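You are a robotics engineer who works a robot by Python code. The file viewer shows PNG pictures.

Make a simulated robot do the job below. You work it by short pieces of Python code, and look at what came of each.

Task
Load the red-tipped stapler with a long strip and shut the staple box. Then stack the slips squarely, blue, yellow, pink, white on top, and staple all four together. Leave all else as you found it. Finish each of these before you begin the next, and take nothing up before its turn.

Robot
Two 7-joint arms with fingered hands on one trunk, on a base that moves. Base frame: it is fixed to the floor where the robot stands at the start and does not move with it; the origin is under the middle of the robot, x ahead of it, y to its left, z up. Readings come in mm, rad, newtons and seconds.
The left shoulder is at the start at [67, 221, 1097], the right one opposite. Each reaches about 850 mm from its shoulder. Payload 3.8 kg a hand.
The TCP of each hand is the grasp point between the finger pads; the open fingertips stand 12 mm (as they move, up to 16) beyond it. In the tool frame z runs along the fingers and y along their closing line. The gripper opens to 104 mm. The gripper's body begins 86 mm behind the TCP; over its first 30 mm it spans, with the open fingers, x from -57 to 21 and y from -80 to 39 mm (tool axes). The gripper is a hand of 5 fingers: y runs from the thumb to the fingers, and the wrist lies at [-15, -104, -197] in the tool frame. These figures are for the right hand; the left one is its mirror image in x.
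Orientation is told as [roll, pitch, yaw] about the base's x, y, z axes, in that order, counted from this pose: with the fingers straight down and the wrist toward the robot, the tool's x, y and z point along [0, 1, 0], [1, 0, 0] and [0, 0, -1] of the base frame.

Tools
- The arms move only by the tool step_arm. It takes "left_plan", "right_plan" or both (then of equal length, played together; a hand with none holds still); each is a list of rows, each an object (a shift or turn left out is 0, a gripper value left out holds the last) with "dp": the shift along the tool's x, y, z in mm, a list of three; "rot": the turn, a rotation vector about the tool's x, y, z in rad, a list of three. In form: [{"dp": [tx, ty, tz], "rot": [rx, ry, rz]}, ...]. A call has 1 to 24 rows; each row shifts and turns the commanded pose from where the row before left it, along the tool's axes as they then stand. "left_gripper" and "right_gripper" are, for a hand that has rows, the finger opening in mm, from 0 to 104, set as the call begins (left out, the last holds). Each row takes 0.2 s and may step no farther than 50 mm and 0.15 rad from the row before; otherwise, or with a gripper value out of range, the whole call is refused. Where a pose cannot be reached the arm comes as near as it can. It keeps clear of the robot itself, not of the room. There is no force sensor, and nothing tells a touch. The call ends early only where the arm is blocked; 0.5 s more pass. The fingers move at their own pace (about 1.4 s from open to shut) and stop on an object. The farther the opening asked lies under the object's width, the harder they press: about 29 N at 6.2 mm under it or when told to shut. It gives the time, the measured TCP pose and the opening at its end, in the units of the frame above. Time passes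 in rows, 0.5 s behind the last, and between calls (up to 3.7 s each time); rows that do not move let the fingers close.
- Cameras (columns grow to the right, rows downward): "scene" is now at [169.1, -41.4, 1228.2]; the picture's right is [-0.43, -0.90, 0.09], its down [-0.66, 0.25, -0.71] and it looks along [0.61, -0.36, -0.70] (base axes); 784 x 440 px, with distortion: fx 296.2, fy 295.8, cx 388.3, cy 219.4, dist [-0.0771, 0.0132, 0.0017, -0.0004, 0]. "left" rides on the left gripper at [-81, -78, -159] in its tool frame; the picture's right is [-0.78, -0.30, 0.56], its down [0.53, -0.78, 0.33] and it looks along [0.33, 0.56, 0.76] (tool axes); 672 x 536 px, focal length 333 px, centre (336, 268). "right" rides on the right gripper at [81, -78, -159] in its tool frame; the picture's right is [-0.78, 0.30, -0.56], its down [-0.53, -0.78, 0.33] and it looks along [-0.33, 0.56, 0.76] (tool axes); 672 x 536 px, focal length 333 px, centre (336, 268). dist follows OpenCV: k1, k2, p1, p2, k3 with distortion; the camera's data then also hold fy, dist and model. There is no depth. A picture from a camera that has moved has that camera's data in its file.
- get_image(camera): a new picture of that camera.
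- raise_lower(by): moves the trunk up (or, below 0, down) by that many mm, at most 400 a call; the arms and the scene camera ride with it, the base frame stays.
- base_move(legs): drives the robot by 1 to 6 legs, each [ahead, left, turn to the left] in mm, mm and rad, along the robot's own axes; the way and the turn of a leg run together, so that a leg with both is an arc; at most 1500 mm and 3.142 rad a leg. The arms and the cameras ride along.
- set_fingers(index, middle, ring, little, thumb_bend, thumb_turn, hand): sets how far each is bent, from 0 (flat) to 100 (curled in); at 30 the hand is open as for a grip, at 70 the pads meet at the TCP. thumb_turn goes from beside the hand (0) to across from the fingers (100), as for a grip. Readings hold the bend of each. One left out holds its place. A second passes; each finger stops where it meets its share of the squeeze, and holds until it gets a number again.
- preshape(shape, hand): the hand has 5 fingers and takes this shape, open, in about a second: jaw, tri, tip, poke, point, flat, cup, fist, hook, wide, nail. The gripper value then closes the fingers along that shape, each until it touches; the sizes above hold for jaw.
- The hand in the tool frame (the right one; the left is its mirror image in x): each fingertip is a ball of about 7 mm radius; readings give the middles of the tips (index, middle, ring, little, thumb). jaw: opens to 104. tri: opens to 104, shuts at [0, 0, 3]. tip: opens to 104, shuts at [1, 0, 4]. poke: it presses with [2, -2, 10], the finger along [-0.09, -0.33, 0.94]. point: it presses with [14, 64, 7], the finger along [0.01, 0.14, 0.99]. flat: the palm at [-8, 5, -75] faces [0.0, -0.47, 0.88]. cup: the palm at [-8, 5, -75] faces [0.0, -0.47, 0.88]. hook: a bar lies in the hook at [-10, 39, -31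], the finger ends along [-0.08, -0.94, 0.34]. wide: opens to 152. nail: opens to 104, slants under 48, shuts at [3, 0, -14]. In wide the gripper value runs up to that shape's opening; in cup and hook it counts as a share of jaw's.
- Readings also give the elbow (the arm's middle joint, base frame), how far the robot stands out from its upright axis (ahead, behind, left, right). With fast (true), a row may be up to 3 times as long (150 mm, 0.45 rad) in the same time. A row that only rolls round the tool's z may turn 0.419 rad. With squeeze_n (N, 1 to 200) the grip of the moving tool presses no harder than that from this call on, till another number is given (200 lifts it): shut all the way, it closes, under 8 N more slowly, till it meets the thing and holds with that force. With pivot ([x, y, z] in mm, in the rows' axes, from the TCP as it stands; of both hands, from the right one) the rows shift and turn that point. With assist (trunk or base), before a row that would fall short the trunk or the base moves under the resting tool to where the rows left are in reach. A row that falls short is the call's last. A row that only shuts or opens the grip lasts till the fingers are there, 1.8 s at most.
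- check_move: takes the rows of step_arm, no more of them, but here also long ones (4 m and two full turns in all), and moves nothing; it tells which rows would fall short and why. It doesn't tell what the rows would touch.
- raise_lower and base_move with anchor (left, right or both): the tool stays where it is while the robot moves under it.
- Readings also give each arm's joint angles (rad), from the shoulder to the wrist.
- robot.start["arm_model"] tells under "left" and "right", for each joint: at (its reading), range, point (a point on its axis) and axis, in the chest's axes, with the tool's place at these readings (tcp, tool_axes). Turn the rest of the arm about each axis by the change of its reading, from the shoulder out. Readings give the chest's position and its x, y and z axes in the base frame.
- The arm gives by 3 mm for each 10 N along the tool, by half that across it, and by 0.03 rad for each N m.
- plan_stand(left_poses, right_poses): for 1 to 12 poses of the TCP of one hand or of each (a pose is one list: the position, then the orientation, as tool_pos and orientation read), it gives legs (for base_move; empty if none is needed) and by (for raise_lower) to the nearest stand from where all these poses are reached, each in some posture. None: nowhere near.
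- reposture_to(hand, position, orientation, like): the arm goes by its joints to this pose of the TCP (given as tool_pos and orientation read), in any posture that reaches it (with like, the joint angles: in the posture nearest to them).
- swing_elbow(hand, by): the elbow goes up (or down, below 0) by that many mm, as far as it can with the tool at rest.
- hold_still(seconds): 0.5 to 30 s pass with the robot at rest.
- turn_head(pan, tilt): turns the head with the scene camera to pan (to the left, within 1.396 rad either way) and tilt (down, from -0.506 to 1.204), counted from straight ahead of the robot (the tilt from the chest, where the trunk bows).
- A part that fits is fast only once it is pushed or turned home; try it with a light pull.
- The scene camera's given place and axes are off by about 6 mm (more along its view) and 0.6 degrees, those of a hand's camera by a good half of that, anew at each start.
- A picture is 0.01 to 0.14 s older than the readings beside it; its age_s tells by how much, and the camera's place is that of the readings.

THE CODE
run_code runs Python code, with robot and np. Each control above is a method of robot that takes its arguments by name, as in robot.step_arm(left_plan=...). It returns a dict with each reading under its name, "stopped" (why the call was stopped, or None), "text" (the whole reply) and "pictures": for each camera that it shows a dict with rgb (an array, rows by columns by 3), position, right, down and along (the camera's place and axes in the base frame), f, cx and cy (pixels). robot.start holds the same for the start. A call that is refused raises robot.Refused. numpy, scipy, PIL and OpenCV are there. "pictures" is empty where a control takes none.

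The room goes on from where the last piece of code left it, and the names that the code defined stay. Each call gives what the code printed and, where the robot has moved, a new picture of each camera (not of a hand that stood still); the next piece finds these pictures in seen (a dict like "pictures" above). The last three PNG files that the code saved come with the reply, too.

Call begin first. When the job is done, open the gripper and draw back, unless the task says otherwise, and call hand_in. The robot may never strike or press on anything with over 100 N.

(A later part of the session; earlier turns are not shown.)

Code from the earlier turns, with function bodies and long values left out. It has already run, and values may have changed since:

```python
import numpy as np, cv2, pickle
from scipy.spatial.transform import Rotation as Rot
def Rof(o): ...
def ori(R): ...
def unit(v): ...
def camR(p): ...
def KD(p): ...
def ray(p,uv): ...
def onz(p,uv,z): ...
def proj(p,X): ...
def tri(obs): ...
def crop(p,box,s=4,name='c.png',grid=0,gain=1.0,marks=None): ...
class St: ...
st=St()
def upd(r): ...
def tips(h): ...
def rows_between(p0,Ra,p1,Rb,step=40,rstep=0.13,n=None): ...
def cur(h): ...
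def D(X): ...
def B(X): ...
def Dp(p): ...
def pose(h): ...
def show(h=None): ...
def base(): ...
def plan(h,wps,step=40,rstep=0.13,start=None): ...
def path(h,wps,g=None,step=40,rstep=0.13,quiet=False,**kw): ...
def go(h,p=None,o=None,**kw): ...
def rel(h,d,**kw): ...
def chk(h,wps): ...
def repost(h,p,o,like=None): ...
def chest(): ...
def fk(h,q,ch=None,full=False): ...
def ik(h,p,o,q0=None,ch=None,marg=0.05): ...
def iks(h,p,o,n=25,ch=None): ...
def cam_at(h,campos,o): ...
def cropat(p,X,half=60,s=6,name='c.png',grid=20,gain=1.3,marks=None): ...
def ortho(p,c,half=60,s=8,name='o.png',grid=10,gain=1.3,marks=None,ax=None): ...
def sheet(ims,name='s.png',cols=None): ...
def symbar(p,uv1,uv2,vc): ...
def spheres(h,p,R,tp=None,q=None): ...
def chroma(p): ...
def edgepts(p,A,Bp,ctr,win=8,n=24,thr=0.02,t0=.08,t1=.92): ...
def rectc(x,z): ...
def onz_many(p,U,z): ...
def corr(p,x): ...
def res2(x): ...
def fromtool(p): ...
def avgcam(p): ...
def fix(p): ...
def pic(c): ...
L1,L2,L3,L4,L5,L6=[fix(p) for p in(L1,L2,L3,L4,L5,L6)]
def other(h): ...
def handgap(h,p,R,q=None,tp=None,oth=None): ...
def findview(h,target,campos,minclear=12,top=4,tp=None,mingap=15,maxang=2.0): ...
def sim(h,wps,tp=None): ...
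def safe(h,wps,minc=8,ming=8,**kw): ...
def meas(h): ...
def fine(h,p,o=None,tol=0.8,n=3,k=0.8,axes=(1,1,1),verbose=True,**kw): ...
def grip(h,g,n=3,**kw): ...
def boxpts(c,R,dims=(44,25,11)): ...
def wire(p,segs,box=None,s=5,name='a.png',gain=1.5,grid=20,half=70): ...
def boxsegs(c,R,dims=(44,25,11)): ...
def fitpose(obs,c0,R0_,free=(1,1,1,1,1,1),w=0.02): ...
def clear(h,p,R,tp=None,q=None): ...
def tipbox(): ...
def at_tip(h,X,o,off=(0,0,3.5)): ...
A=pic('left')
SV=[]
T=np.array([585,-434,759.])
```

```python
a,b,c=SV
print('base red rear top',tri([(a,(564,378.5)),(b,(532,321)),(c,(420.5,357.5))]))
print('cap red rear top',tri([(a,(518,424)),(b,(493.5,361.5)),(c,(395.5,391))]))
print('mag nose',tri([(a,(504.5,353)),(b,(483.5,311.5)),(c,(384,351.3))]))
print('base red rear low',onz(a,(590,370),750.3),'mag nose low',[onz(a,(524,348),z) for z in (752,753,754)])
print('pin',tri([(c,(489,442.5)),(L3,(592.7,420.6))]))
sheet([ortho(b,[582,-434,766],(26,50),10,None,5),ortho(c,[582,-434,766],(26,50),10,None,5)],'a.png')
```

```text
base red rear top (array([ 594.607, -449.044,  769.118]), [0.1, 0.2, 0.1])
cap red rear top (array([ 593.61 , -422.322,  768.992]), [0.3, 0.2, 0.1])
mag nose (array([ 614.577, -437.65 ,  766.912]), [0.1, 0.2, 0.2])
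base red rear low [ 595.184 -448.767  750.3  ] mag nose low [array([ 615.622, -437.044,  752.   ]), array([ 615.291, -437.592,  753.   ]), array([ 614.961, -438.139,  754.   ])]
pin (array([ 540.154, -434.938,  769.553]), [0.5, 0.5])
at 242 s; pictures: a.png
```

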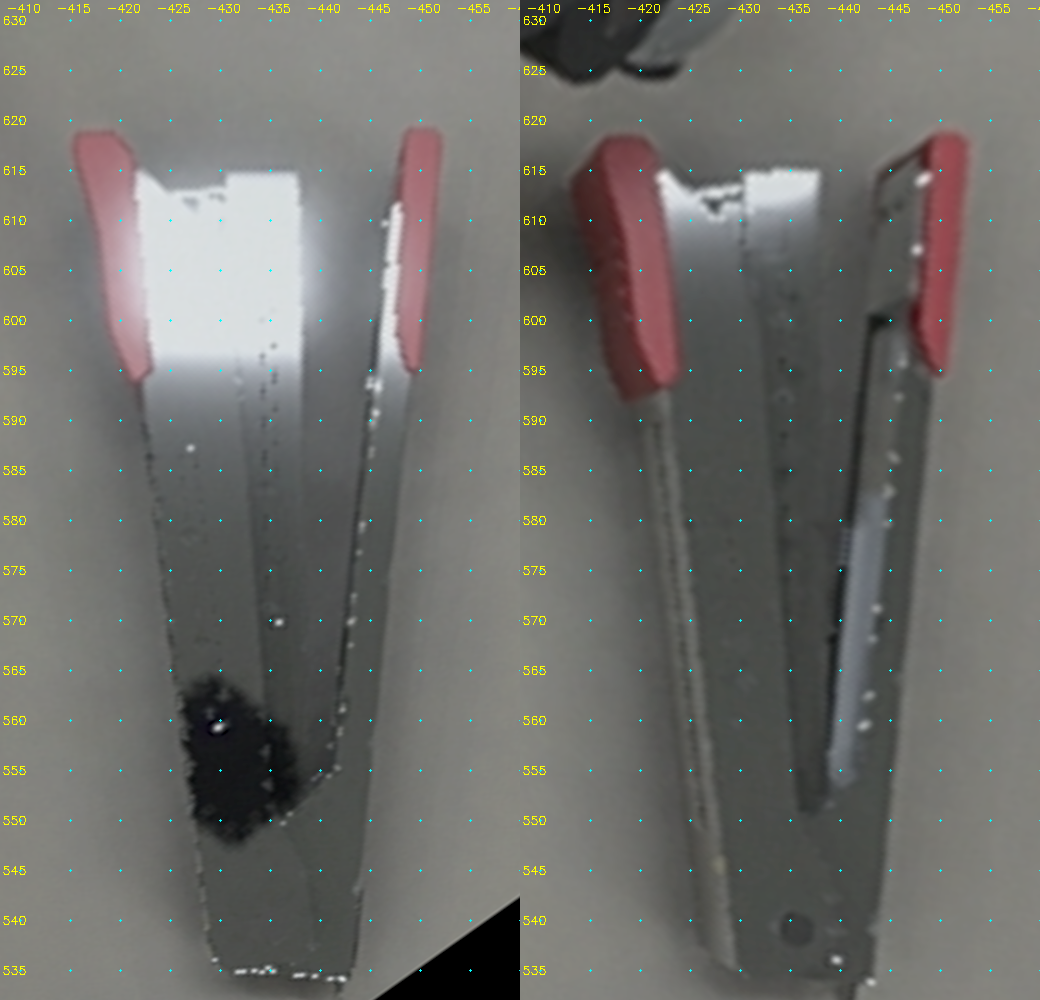

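```python
a_=-0.103
Rs0=np.array([[np.cos(a_),np.sin(a_),0],[0,0,-1],[-np.sin(a_),np.cos(a_),0]]).T; ps0=np.array([540.1,-435,759.5])
Rs1=np.array([[0,-1,0],[1,0,0],[0,0,1.]]).T; ps1=np.array([600,-470,759.6])
Rs1t=Rs1@Rot.from_rotvec([-0.1,0,0]).as_matrix()
o0=[-0.58,0,0.02]; OFFL=(0,-1,3.5)
pg=at_tip('left',[574.7,-434.5,759.8],o0,OFFL); Rg=Rof(o0)
def carry(pg,Rg,ps0,Rs0,ps1,Rs1):
    M=Rs1@Rs0.T; return ps1+M@(pg-ps0),M@Rg
pe,Re=carry(pg,Rg,ps0,Rs0,ps1,Rs1t); print(pe,ori(Re),Re[:,2], Rs1t[:,2])
grip('left',100)
print(sim('left',[(pg+[0,0,40],Rg),(pg,Rg),(pg+[0,0,50],Rg),(pe+[0,0,50],Re),(pe,Re)]),clear('left',pe,Re).round(0))
safe('left',[(pg+[0,0,45],Rg)]); fine('left',pg+[0,0,22],Rg,tol=1)
A=pic('left'); ortho(A,[578,-434,766],(45,70),7,'a.png',10,1.5,marks=[[*t[:2],766] for t in tips('left')[[0,4]]]); print(tips('left')[[0,4]])
```

```text
[ 597.396 -505.122  765.973] [ 0.89  -0.122 -1.558] [ 0.778 -0.067 -0.625] [0.1   0.    0.995]
left gap 92.2 idx [1.1, 56.6, 3.0] thumb [-0.6, -58.0, 2.1] pos [ 636.7 -420.4  799.8]
(0.0, -1.8, 193.1, array([ 1.32,  0.52, -1.8 ,  2.01, -0.15, -0.77,  0.41])) [13. 43. 61. 73. -2. 11. 88. 44. 68. 40. 22. 68.]
left at [ 573.1 -433.4  808. ] err [-2.6 -0.8  0.3] [-0.008 -0.001 -0.003] gap 92.2
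left at [ 572.8 -430.8  782.4] err [-2.8  1.8 -2.3] [-0.007 -0.001 -0.008] gap 92.2
left at [ 574.7 -433.6  785. ] err [-3.  -0.1 -1. ] [-0.007  0.001 -0.008] gap 92.2
left fine [ 575.1 -433.5  784.8] err [-0.6 -0.9  0.1] [-0.006  0.    -0.008] it 1 cmd [ 577.7 -433.5  786. ]
[[ 631.298 -433.709  781.836]
 [ 516.719 -436.001  783.642]]
at 252 s; pictures: scene, left, a.png
```

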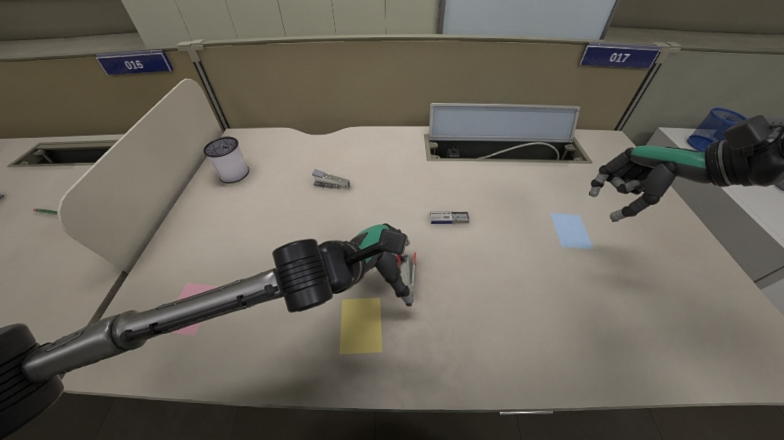

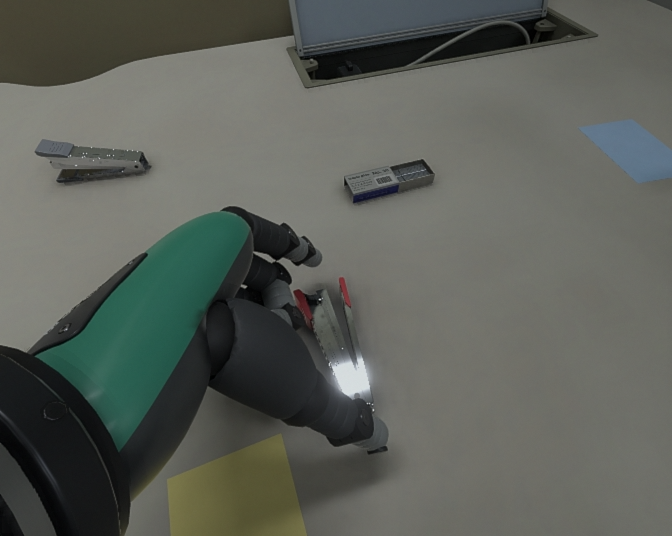

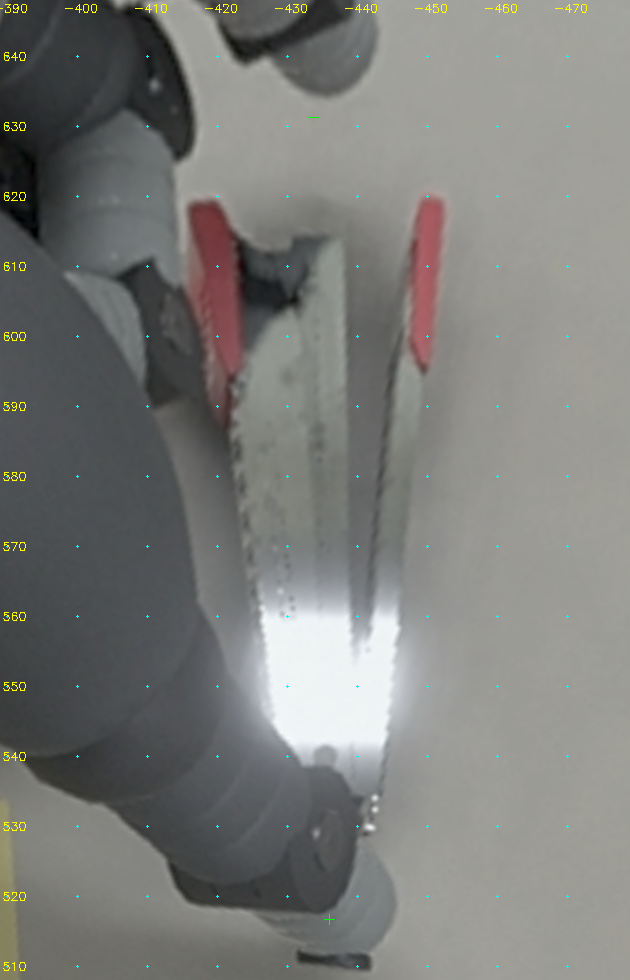

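```python
rel('left',[0,0,-12],step=6); rel('left',[0,0,-8],step=4); fine('left',pg+[0,0.8,0.3],Rg,tol=0.8,n=2)
grip('left',0,6,squeeze_n=10)
A=pic('left'); G0=A['tcp']; o1=ortho(A,[578,-434,766],(35,60),7,None,10,1.5)
rel('left',[0,0,20],step=5)
A=pic('left'); o2=ortho(A,[578,-434,786],(35,60),7,None,10,1.5); sheet([o1,o2],'a.png'); print(st.r['left_fingertips'])
```

```text
left at [ 576.  -433.   773.2] err [-1.7  0.5 -0.8] [-0.007  0.001 -0.008] gap 92.2
left at [ 574.6 -433.8  766.2] err [-3.1 -0.3  0.2] [-0.007  0.001 -0.008] gap 92.2
left fine [ 575.8 -432.8  762.5] err [ 0.2 -1.  -0.5] [-0.007  0.    -0.007] it 2 cmd [ 577.4 -432.2  762.6]
left gap 77.4 idx [-0.5, 43.2, 3.9] thumb [0.2, -47.6, 3.0] pos [ 575.6 -432.3  761.9]
left at [ 575.3 -431.1  783.5] err [-2.   1.   0.9] [-0.007 -0.001 -0.008] gap 77.4
[[-0.5, 43.2, 3.9], [7.9, -1.8, -57.4], [24.7, -5.4, -65.4], [37.3, -6.0, -70.0], [0.2, -47.6, 3.0]]
at 261 s; pictures: scene, left, a.png
```

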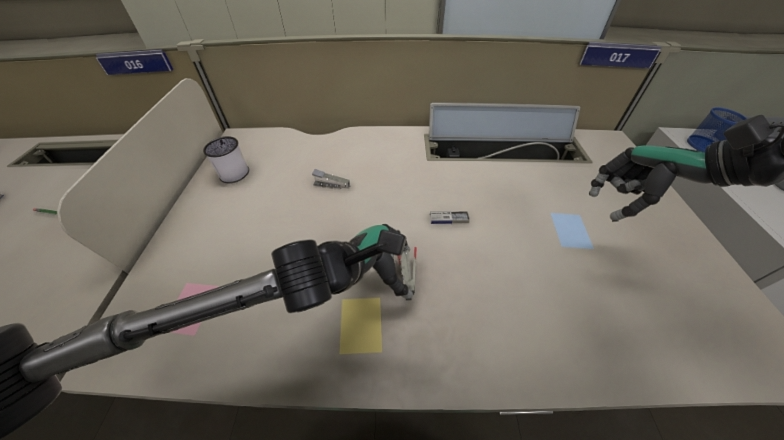

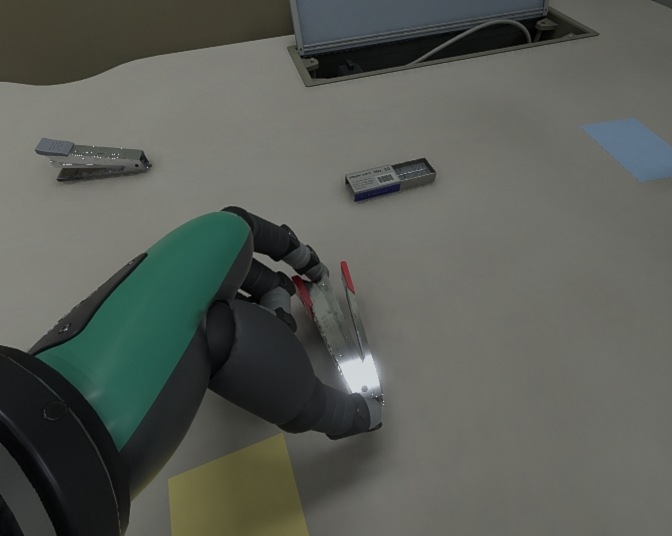

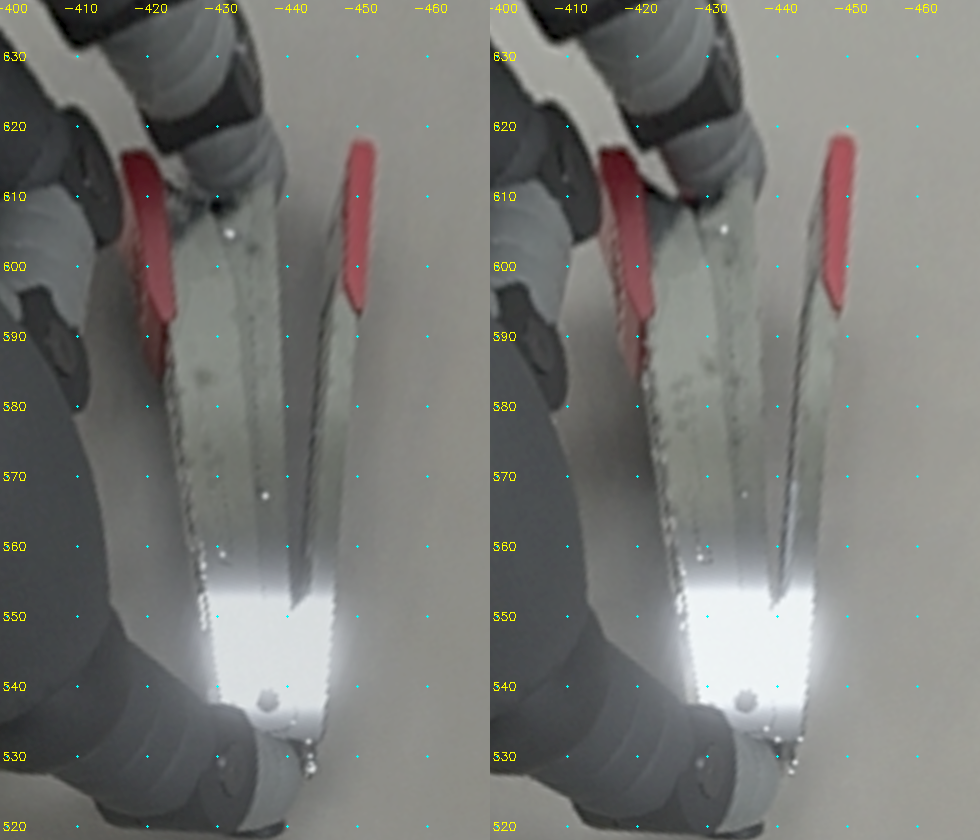

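```python
a_=-0.08
Rs0b=np.array([[np.cos(a_),np.sin(a_),0],[0,0,-1],[-np.sin(a_),np.cos(a_),0]]).T; ps0b=np.array([538.3,-436.5,759.5])
pe,Re=carry(G0[0],G0[1],ps0b,Rs0b,ps1,Rs1t); print(pe,ori(Re),clear('left',pe,Re).round(0))
safe('left',[(cur('left')[0]+[0,0,35],None),(pe+[0,0,50],Re),(pe+[0,0,15],Re)],step=20,rstep=0.1,minc=5); show('left')
safe('right',[([600,-640,830],[0.5,-0.1,0.3])])
A=pic('left'); A2=pic('right')
sheet([cropat(A,[600,-510,785],100,3,None,20,1.5),cropat(A2,[600,-510,785],75,4,None,20,1.5)],'a.png')
```

```text
[ 597.738 -507.156  766.536] [ 0.883 -0.092 -1.561] [ 9. 50. 67. 80.  1. 16. 93. 46. 71. 40. 24. 73.]
left at [ 596.5 -507.4  782.8] err [-1.2 -0.2  1.3] [-0.005  0.002 -0.002] gap 0.2
left [ 596.5 -507.4  782.8] [ 0.881 -0.097 -1.563] gap 0.2 tip q [ 1.38  0.51 -1.8   2.04 -0.05 -0.8   0.37] elb [440. -72. 989.]
right at [ 599.8 -641.2  831.6] err [-0.2 -1.2  1.6] [ 0.002 -0.002  0.   ] gap 41.1
at 269 s; pictures: scene, right, left, a.png
```

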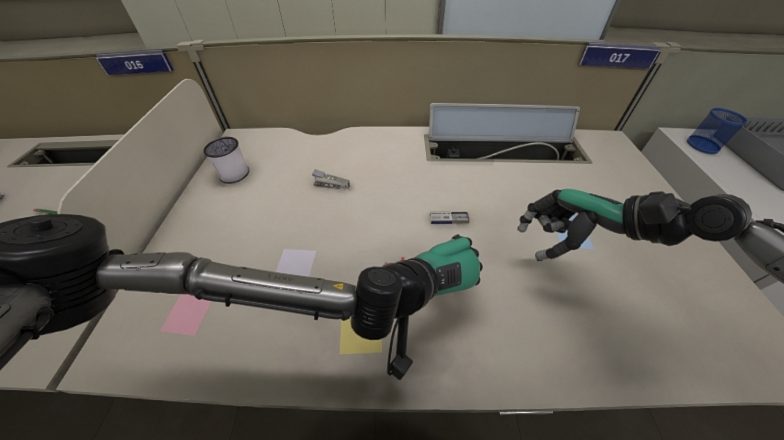

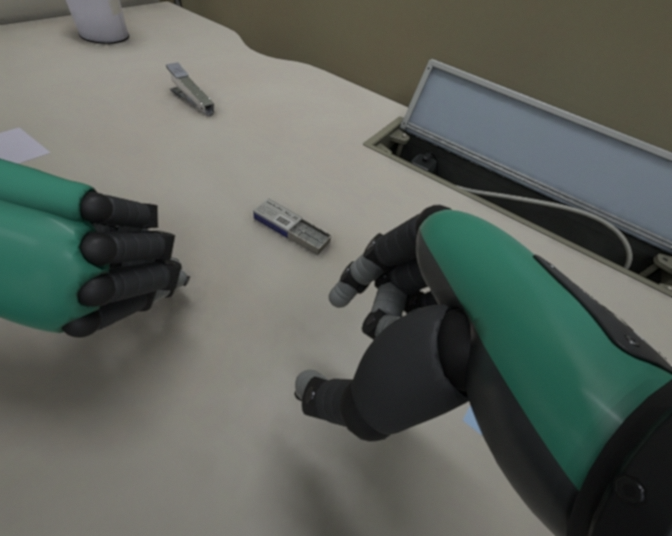

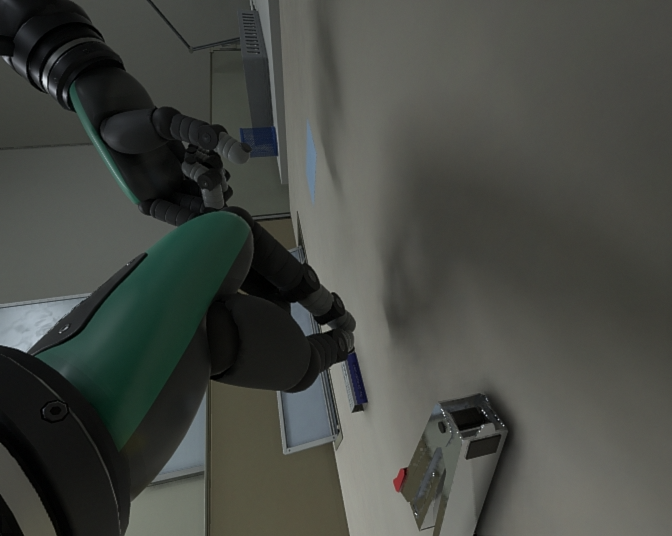

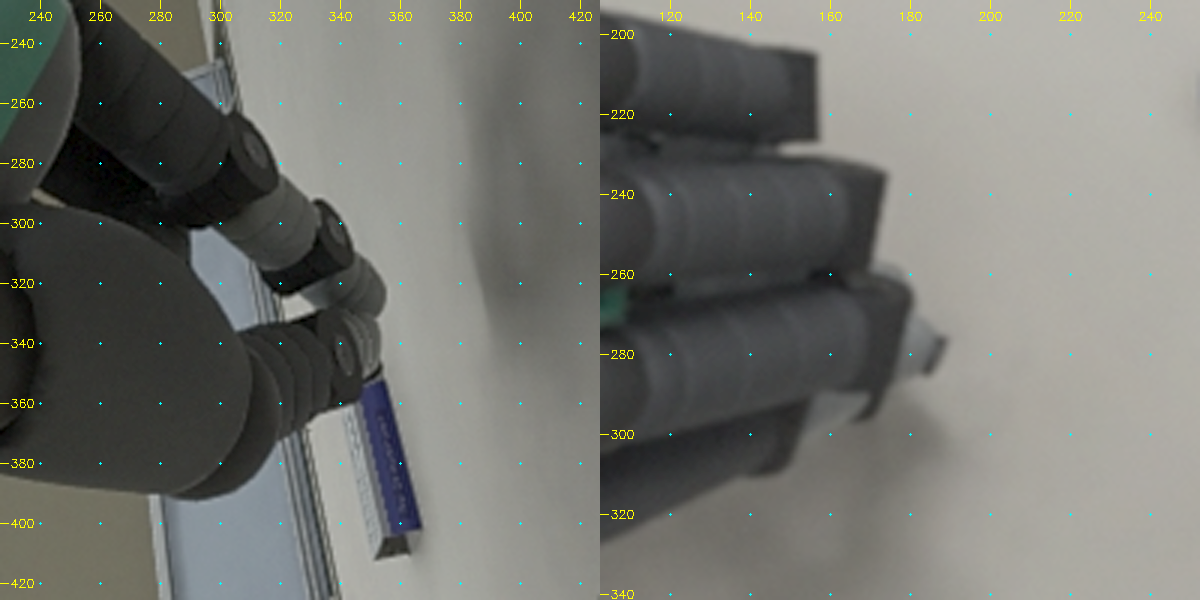

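```python
safe('right',[([620,-720,870],[0.4,0,0.2])])
safe('left',[(cur('left')[0]+[0,0,70],None),([660,-380,830],[0,0,-0.3])])
A=pic('left'); S=pic('scene'); ortho(A,[570,-420,766],(80,80),6,'a.png',10,1.5)
```

```text
right at [ 621.8 -718.6  871. ] err [1.8 1.4 1. ] [ 0.003 -0.003 -0.003] gap 41.1
left at [ 659.1 -378.9  830.2] err [-0.9  1.1  0.2] [-0.004  0.002 -0.001] gap 0.2
at 273 s; pictures: scene, right, left, a.png
```

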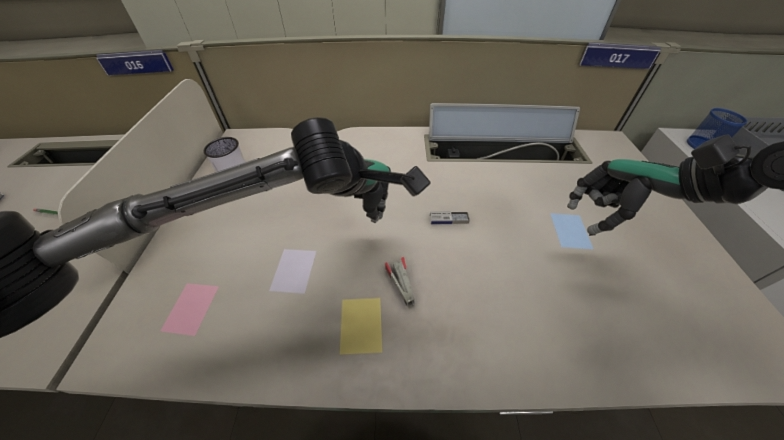

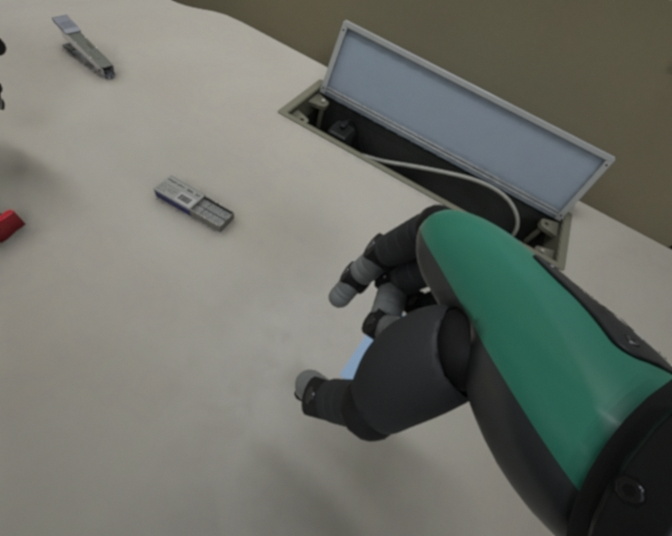

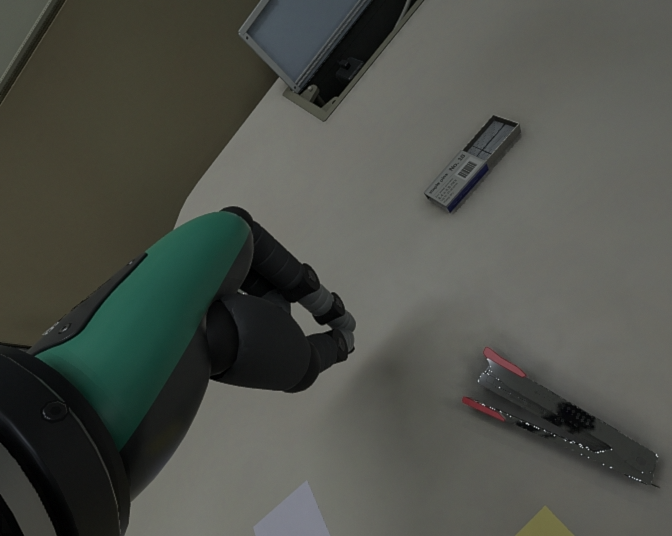

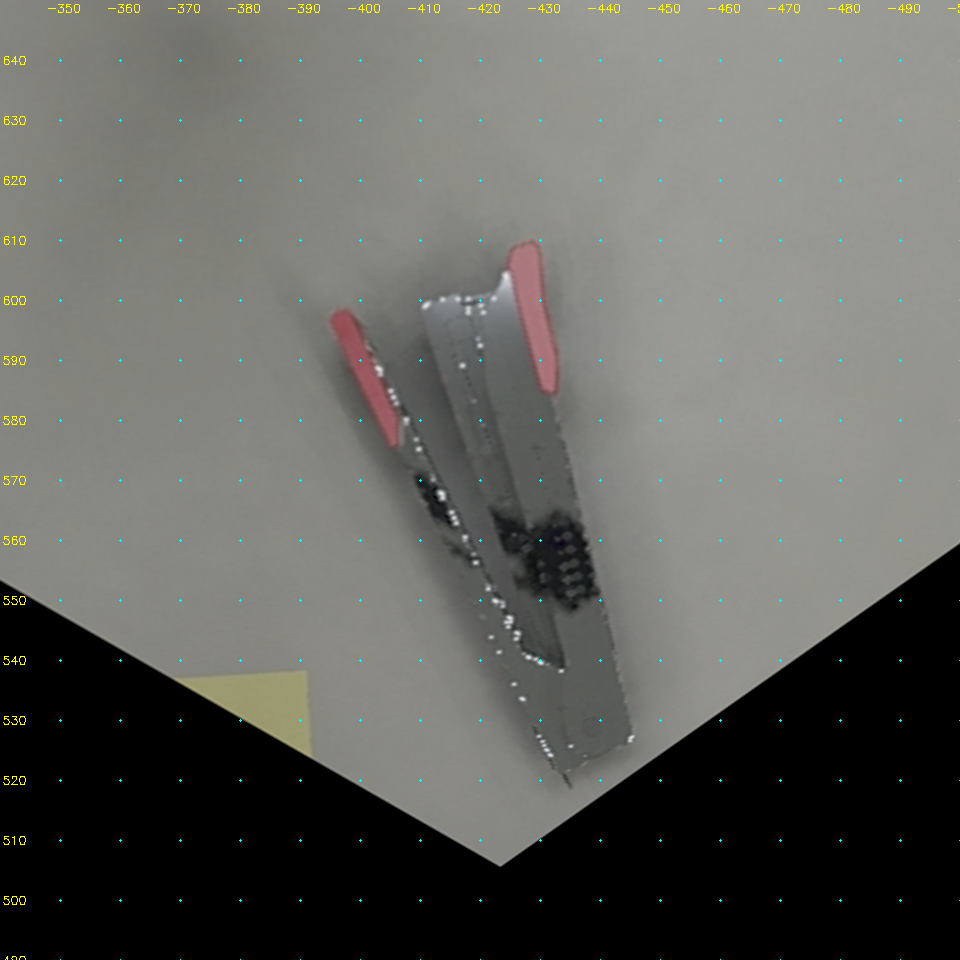

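```python
def sframe(a,up=1):
    X=np.array([np.cos(a),np.sin(a),0]); Y=np.array([0,0,1.*up]); return np.array([X,Y,np.cross(X,Y)]).T
Rs=sframe(0.474,1); ps=np.array([528.5,-438.7,759.5]); print(Rs[:,2])
OFFL=(0,-2.5,3.5); og=[0,0,-1.0]; pg=at_tip('left',ps+Rs@[47,0,4.6],og,OFFL)
grip('left',44)
safe('left',[(pg+[0,0,45],og)]); fine('left',pg+[0,0,22],og,tol=1,n=2)
rel('left',[0,0,-12],step=6); rel('left',[0,0,-8],step=4); fine('left',pg+[0,0,0.3],og,tol=0.8,n=2)
grip('left',0,8,squeeze_n=6)
A=pic('left'); G0=A['tcp']; o1=ortho(A,[565,-420,769],(40,55),7,None,10,1.5)
rel('left',[0,0,10],step=4); upd(robot.hold_still(seconds=4))
A=pic('left'); o2=ortho(A,[565,-420,779],(40,55),7,None,10,1.5); sheet([o1,o2],'a.png'); print(st.r['left_fingertips'],st.r['left_finger_gap'])
```

```text
[ 0.456 -0.89   0.   ]
left gap 44.4 idx [0.0, 28.9, 3.6] thumb [-0.4, -30.0, 2.7] pos [ 659.2 -379.1  830.4]
left at [ 572.6 -423.6  809.9] err [-1.2 -0.2  1.9] [-0.    -0.005 -0.002] gap 44.4
left at [ 571.9 -422.   787.7] err [-1.8  1.5  2.7] [-0.003 -0.003  0.004] gap 44.4
left fine [ 572.9 -424.1  784.2] err [-0.9 -0.6 -0.8] [-0.002 -0.003  0.003] it 1 cmd [ 575.5 -424.2  783.2]
left at [ 574.5 -425.3  772.9] err [-1.  -1.1  1.7] [-0.003 -0.002  0.004] gap 44.4
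left at [ 574.6 -424.1  764.3] err [-0.9  0.1  1.1] [-0.003 -0.002  0.004] gap 44.4
left fine [ 573.4 -423.6  763.9] err [-0.4 -0.2  0.6] [-0.001 -0.003  0.003] it 1 cmd [ 575.5 -423.4  762.9]
left gap 21.9 idx [0.2, 17.2, 4.9] thumb [0.6, -18.1, 3.4] pos [ 573.7 -424.4  763.8]
left at [ 575.  -423.5  772.8] err [-0.5 -0.2 -0.1] [-0.003 -0.003  0.004] gap 21.9
[[0.2, 17.2, 4.9], [9.0, -3.0, -57.5], [25.4, -4.9, -65.5], [36.7, -6.7, -70.3], [0.3, -17.4, 1.9]] 21.9
at 288 s; pictures: scene, left, a.png
```

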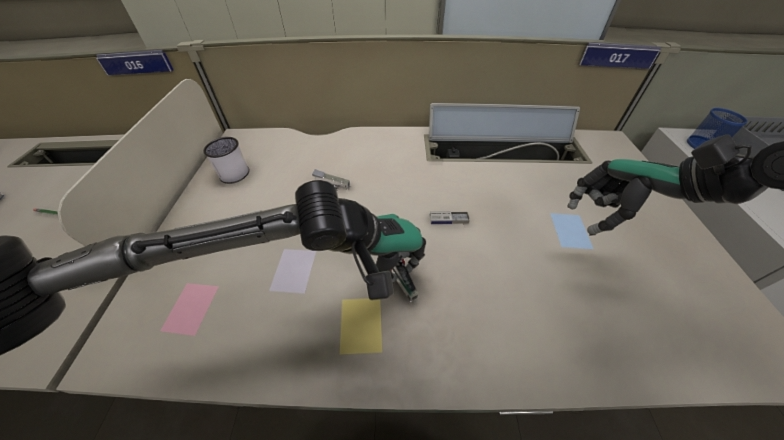

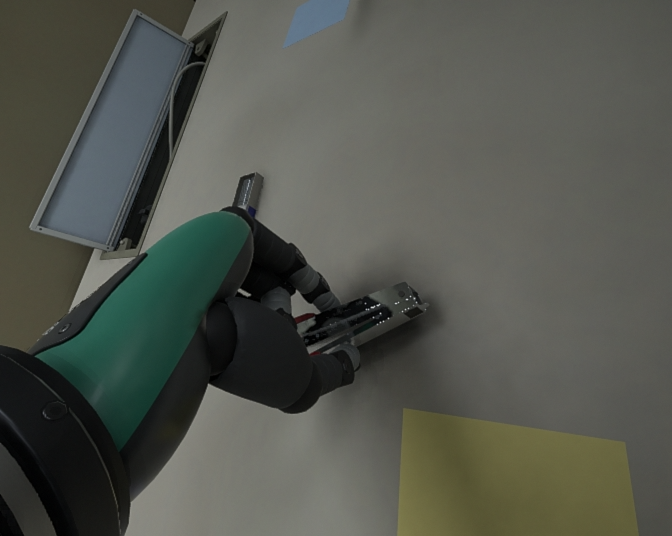

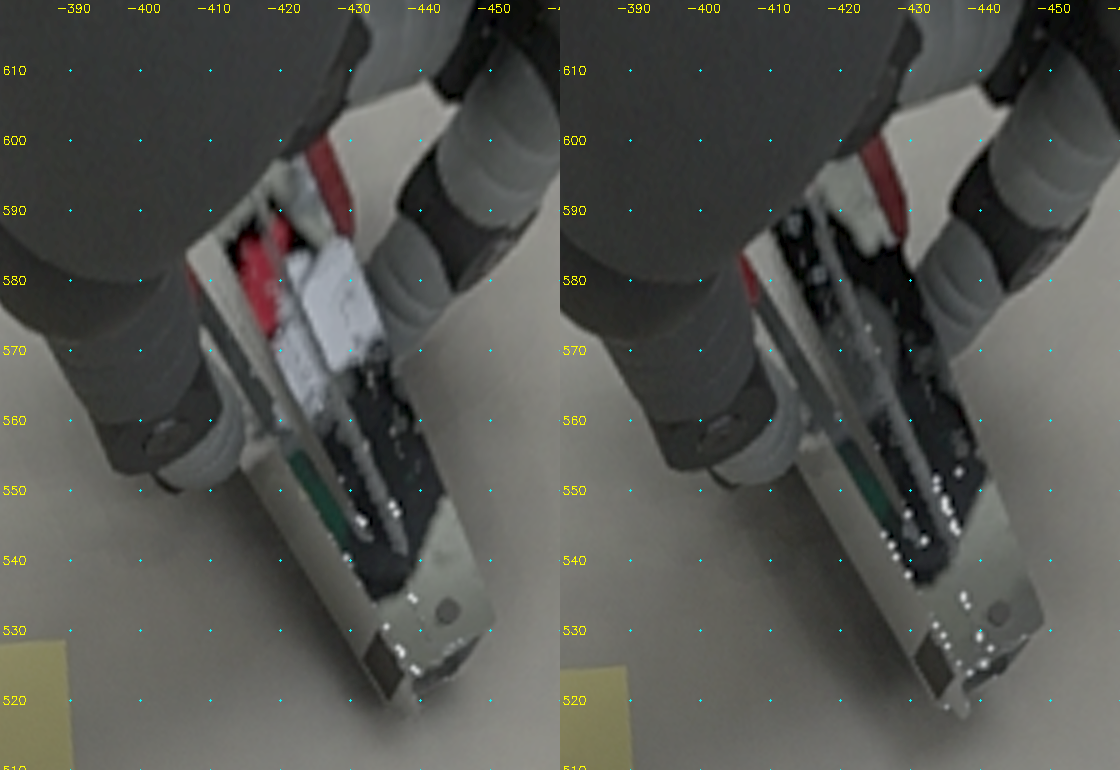

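```python
Pl,Rl=A['tcp']; Rs=sframe(0.47,1); ps=np.array([532.5,-442.8,768.5])
SinL=(Rl.T@(ps-Pl),Rl.T@Rs); print(SinL[0])
def hand_for(inh,ps,Rs):
    R=Rs@inh[1].T; return ps-R@inh[0],R
def held(inh,tcp): return tcp[0]+tcp[1]@inh[0],tcp[1]@inh[1]
s_=0.7071; Rh=np.array([[1,0,0],[0,s_,s_],[0,-s_,s_]]).T; ph=np.array([580,-470,790.])
p,R=hand_for(SinL,ph,Rh); print(p,ori(R))
safe('left',[(cur('left')[0]+[0,0,12],None),(p,R)],step=12,rstep=0.07); show('left')
RinS=np.array([[-1,0,0],[0,1,0],[0,0,-1.]]).T   # right tool axes in the stapler frame
A=pic('left'); ps,Rs=held(SinL,A['tcp']); RR=Rs@RinS; OFFR=(0,-1.5,3.5)
pr=at_tip('right',ps+Rs@[21,0,6.5],RR,OFFR); print(pr,ori(RR))
print(sim('right',[(pr-RR[:,2]*70,RR),(pr-RR[:,2]*30,RR),(pr,RR)]))
ortho(A,ps+Rs@[35,9,0],(55,25),9,'a.png',10,1.5,ax=(-Rs[:,0],Rs[:,2]),marks=[ps+Rs@[0,9,0]])
```

```text
[-45.69   -5.842   3.889]
[ 626.044 -467.951  793.549] [-0.102 -0.783 -1.424]
left at [ 624.7 -469.   795.7] err [-1.4 -1.1  2.2] [-0.003 -0.001 -0.004] gap 20.7
left [ 624.7 -469.   795.7] [-0.102 -0.786 -1.428] gap 20.7 tip q [ 0.86  0.54 -0.97  1.48  2.27 -0.8  -1.45] elb [366. -60. 898.]
[ 599.891 -476.693  799.552] [-0.002 -0.781  1.57 ]
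(0.0, 18.8, 19.4, array([ 0.47,  0.53, -0.33,  1.58,  1.97, -1.29, -1.42]))
at 292 s; pictures: scene, left, a.png
```

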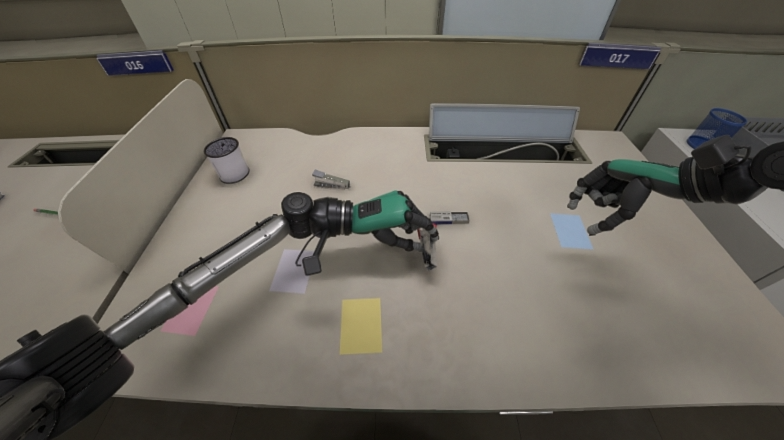

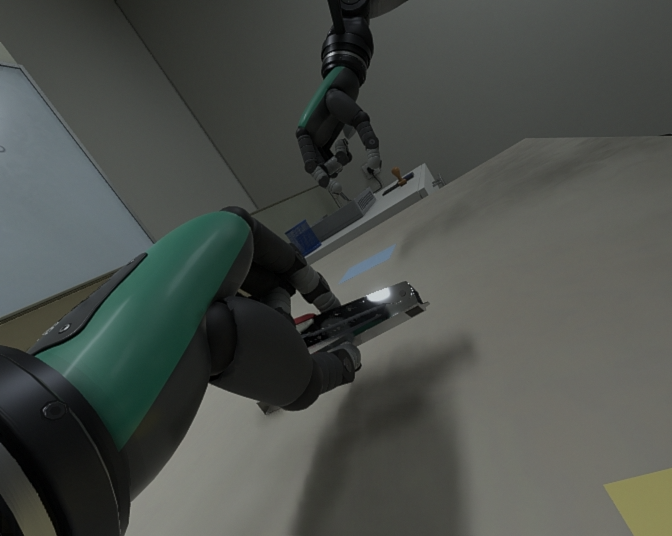

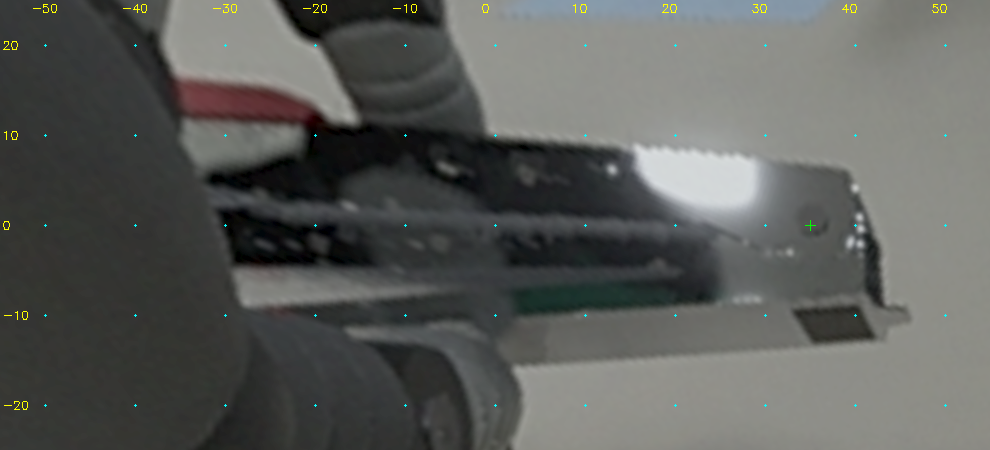

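```python
pr=at_tip('right',ps+Rs@[21,0,4],RR,OFFR)
grip('right',38)
safe('right',[(pr-RR[:,2]*80,RR),(pr-RR[:,2]*30,RR)]); fine('right',pr-RR[:,2]*22,RR,tol=1,n=2)
A=pic('left'); A2=pic('right'); M=[ps+Rs@[21,9,4],ps+Rs@[21,-9,4],ps+Rs@[0,9,0],ps+Rs@[0,-9,0]]
sheet([cropat(A,ps+Rs@[25,0,10],65,4.5,None,20,1.7,marks=M),cropat(A2,ps+Rs@[25,0,10],65,4.5,None,20,1.7,marks=M)],'a.png')
```

```text
right gap 38.0 idx [-0.5, 26.0, 3.8] thumb [0.8, -26.8, 2.1] pos [ 622.1 -718.4  870.9]
right at [ 599.9 -497.3  819.9] err [ 0.1 -1.3  0.8] [-0.003 -0.001 -0.001] gap 38.0
right fine [ 599.7 -489.8  813.9] err [-0.1  0.6  0.5] [-0.004 -0.002 -0.001] it 0 cmd [ 599.8 -490.4  813.4]
at 297 s; pictures: scene, right, a.png
```

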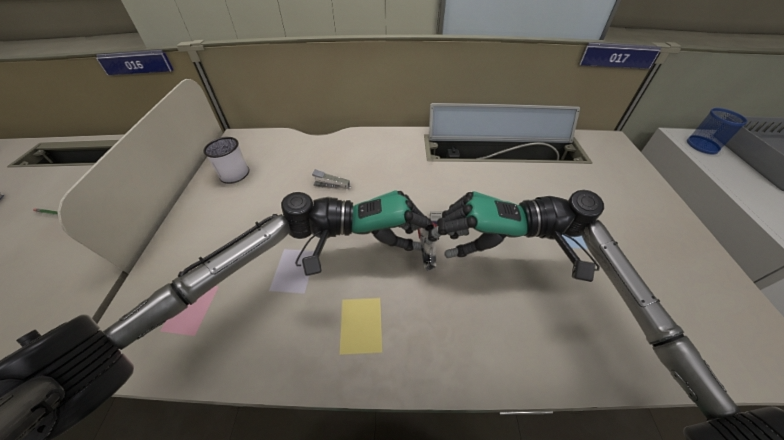

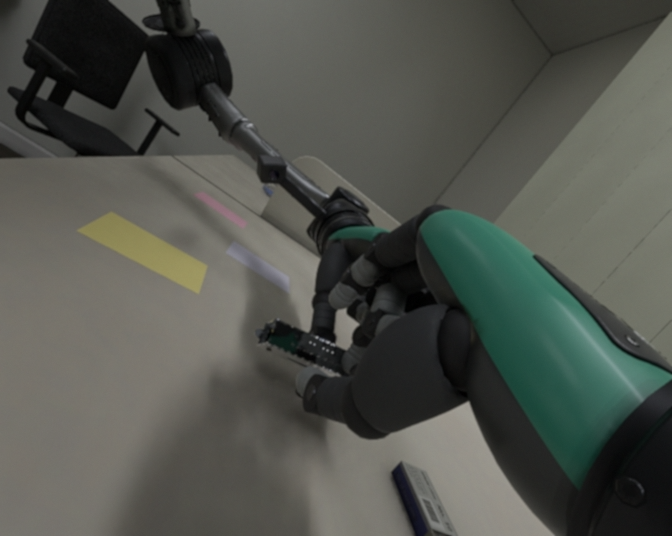

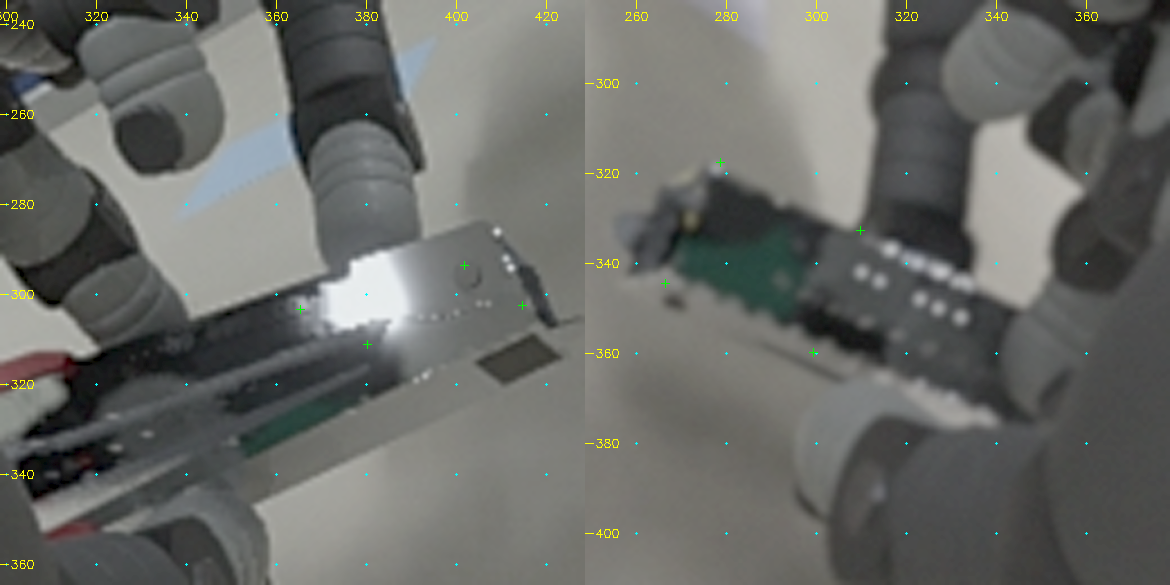

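```python
pr2=pr+Rs@[-1,-0.7,0]
go('right',pr2-RR[:,2]*8,RR,step=5); go('right',pr2,RR,step=4); fine('right',pr2,RR,tol=0.8,n=1)
grip('right',0,8,squeeze_n=10)
A=pic('left'); o1=cropat(A,ps+Rs@[25,0,5],65,4.5,None,20,1.7)
print(st.r['left_finger_gap'],st.r['left_fingertips'])
sheet([o1,cropat(pic('right'),ps+Rs@[25,0,10],65,4.5,None,20,1.7)],'a.png')
```

```text
right at [ 600.7 -480.5  803.7] err [1.8 0.5 0.7] [-0.003 -0.001 -0.001] gap 38.0
right at [ 601.1 -476.3  799.4] err [ 2.2 -0.8  2.1] [ 0.001 -0.001 -0.001] gap 38.0
right fine [ 598.4 -475.9  797.4] err [-0.5 -0.5  0.1] [ 0.001 -0.003 -0.004] it 1 cmd [ 597.5 -474.8  795.8]
right gap 12.9 idx [1.0, 12.7, 3.5] thumb [-0.4, -13.4, 2.7] pos [ 598.7 -476.6  795.9]
20.5 [[-0.4, 14.6, 2.2], [8.4, -1.9, -59.4], [24.4, -4.3, -65.3], [36.7, -6.7, -70.3], [0.2, -18.1, 2.8]]
at 303 s; pictures: scene, right, a.png
```

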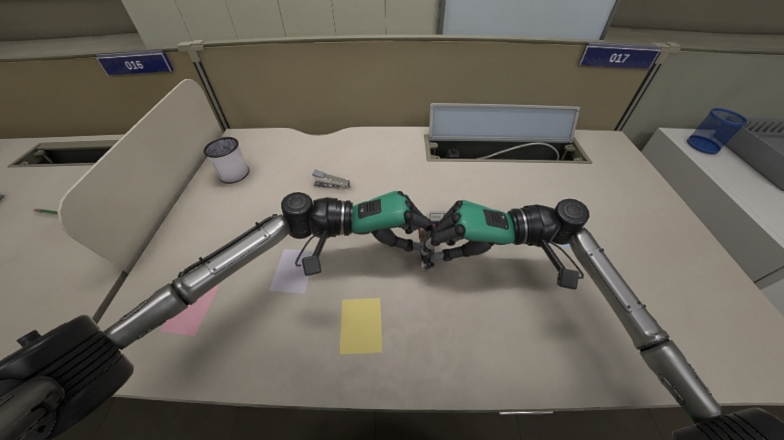

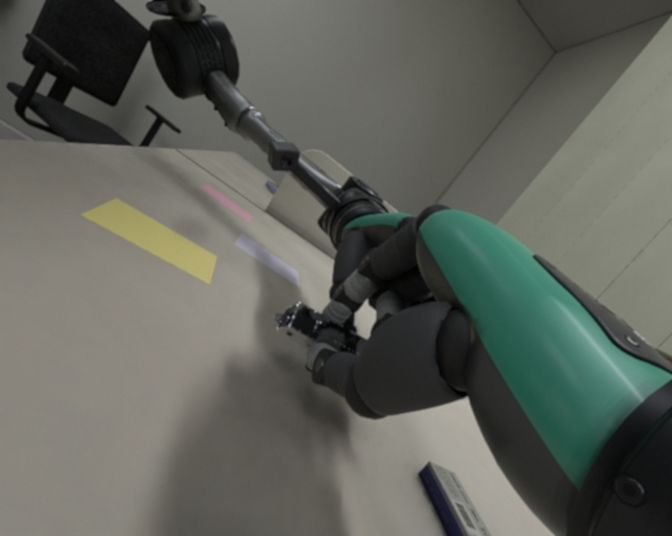

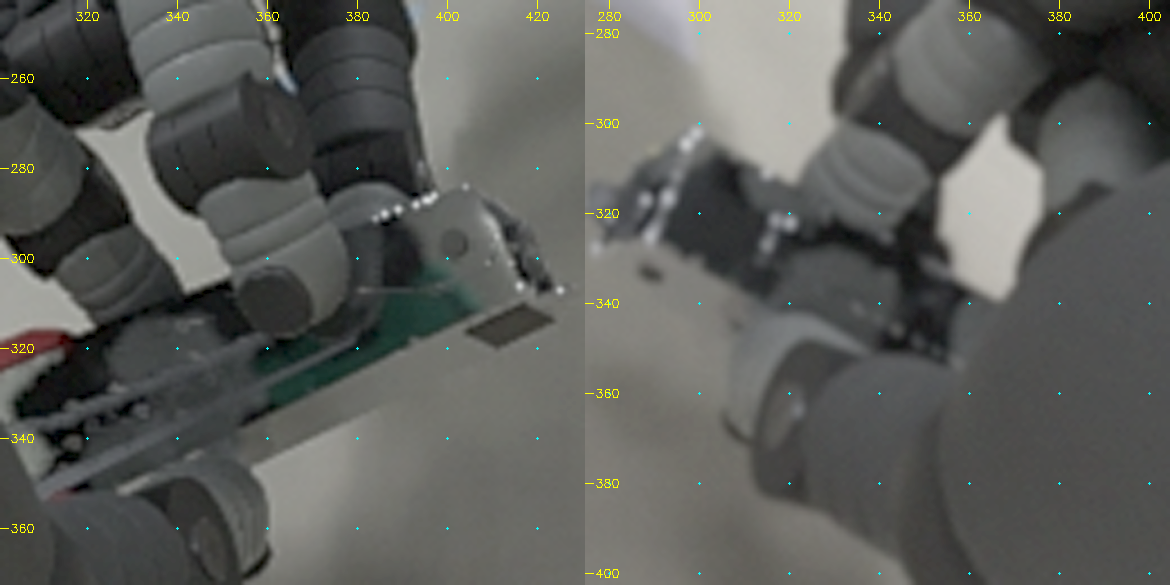

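```python
grip('left',38)
Rl=cur('left')[1]; rel('left',-Rl[:,2]*15,step=4); rel('left',-Rl[:,2]*35,step=10)
A=pic('left'); A2=pic('right'); print(st.r['right_finger_gap'],st.r['right_fingertips'])
sheet([cropat(A,ps+Rs@[35,0,5],65,4.5,None,20,1.7),cropat(A2,ps+Rs@[25,0,10],65,4.5,None,20,1.7)],'a.png')
```

```text
left gap 37.3 idx [-0.6, 27.8, 5.0] thumb [0.1, -27.1, 3.4] pos [ 624.3 -466.3  791.1]
left at [ 625.7 -456.9  803.4] err [-0.3  0.4 -0.7] [-0.006  0.    -0.   ] gap 41.0
left at [ 624.8 -433.   828.3] err [-1.2 -0.5 -0.5] [-0.004 -0.001 -0.001] gap 36.9
13.1 [[1.0, 12.7, 3.5], [-7.9, -2.7, -58.1], [-24.8, -5.1, -66.0], [-37.0, -5.7, -71.0], [1.4, -12.7, 3.3]]
at 309 s; pictures: scene, left, a.png
```

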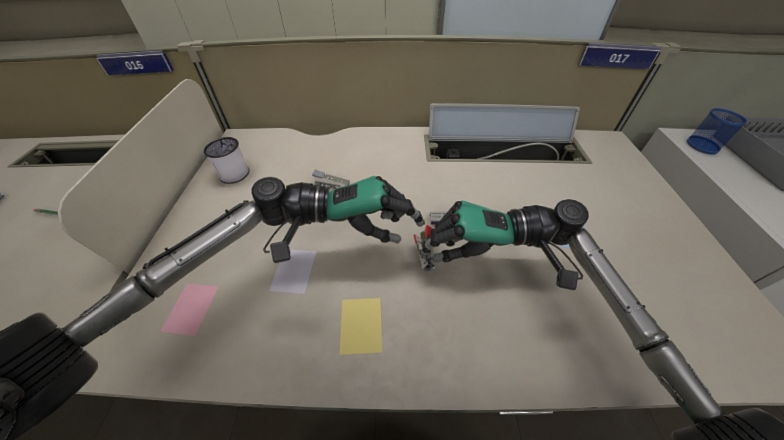

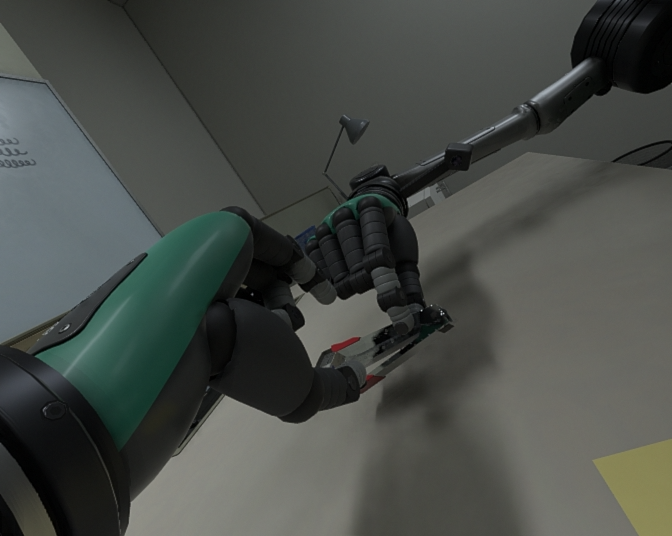

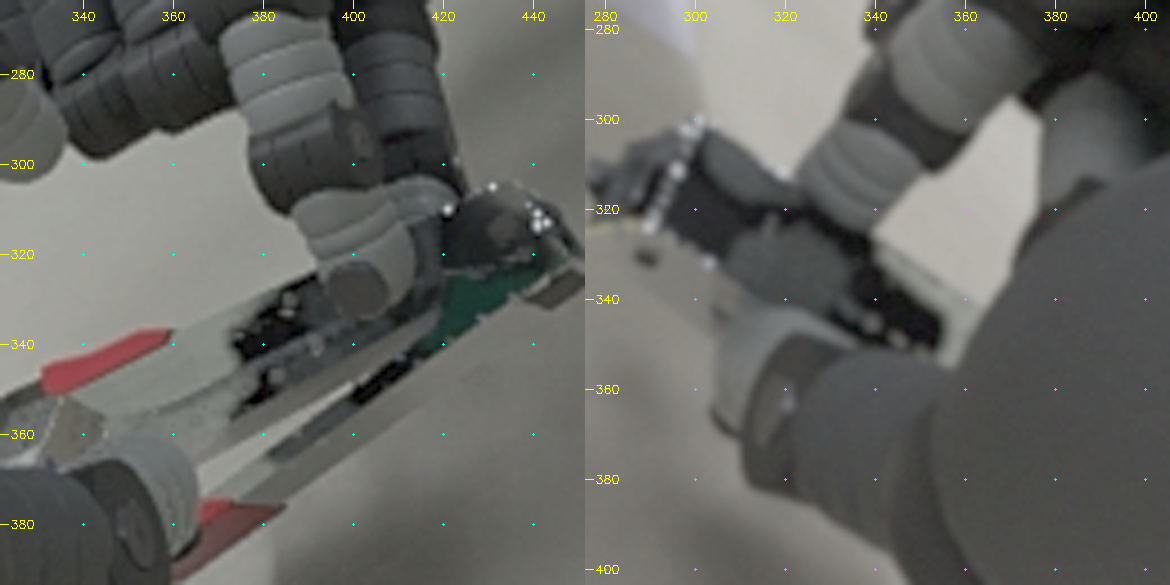

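```python
safe('left',[([640,-330,850],[0,-0.4,-0.8])])
safe('right',[([600,-480,795],[0,0,1.3]),([600,-490,793],[0,0,0])],step=12,rstep=0.07)
T=np.array([600,-510,785.])
for c in ([-150,60,50],[-140,30,70]):
    vs=findview('left',T,T+c,minclear=20,top=3); print(c,*vs,sep='\n')
print(st.r['right_finger_gap'])
```

```text
left at [ 639.6 -330.3  850.9] err [-0.4 -0.3  0.9] [-0.005 -0.004 -0.003] gap 36.9
right at [ 599.1 -491.   793.1] err [-0.9 -1.   0.1] [-0.003  0.    -0.006] gap 12.7
[-150, 60, 50]
(2.16, array([ 625.8, -369.8,  810.5]), array([ 0.494, -0.723, -0.434]), (580, 120), 31, 18, array([ 0.63,  0.61, -1.24,  2.14, -0.8 , -1.28,  1.06]))
(2.54, array([ 640.8, -413.6,  821.2]), array([ 0.205, -0.973, -0.425]), (560, 270), 38, 23, array([ 0.34,  0.5 , -0.95,  2.04, -1.13, -0.76,  1.35]))
[-140, 30, 70]
(2.37, array([ 633.8, -407. ,  805.9]), array([ 0.056, -0.815, -0.098]), (560, 270), 25, 17, array([ 0.5 ,  0.47, -1.12,  2.05, -0.9 , -1.17,  1.31]))
(3.26, array([ 649.5, -442.2,  830.5]), array([-0.553, -1.031,  0.272]), (520, 420), 21, 28, array([ 0.13,  0.2 , -0.75,  1.9 , -1.56, -0.6 ,  1.84]))
12.7
at 318 s; pictures: scene, right, left
```

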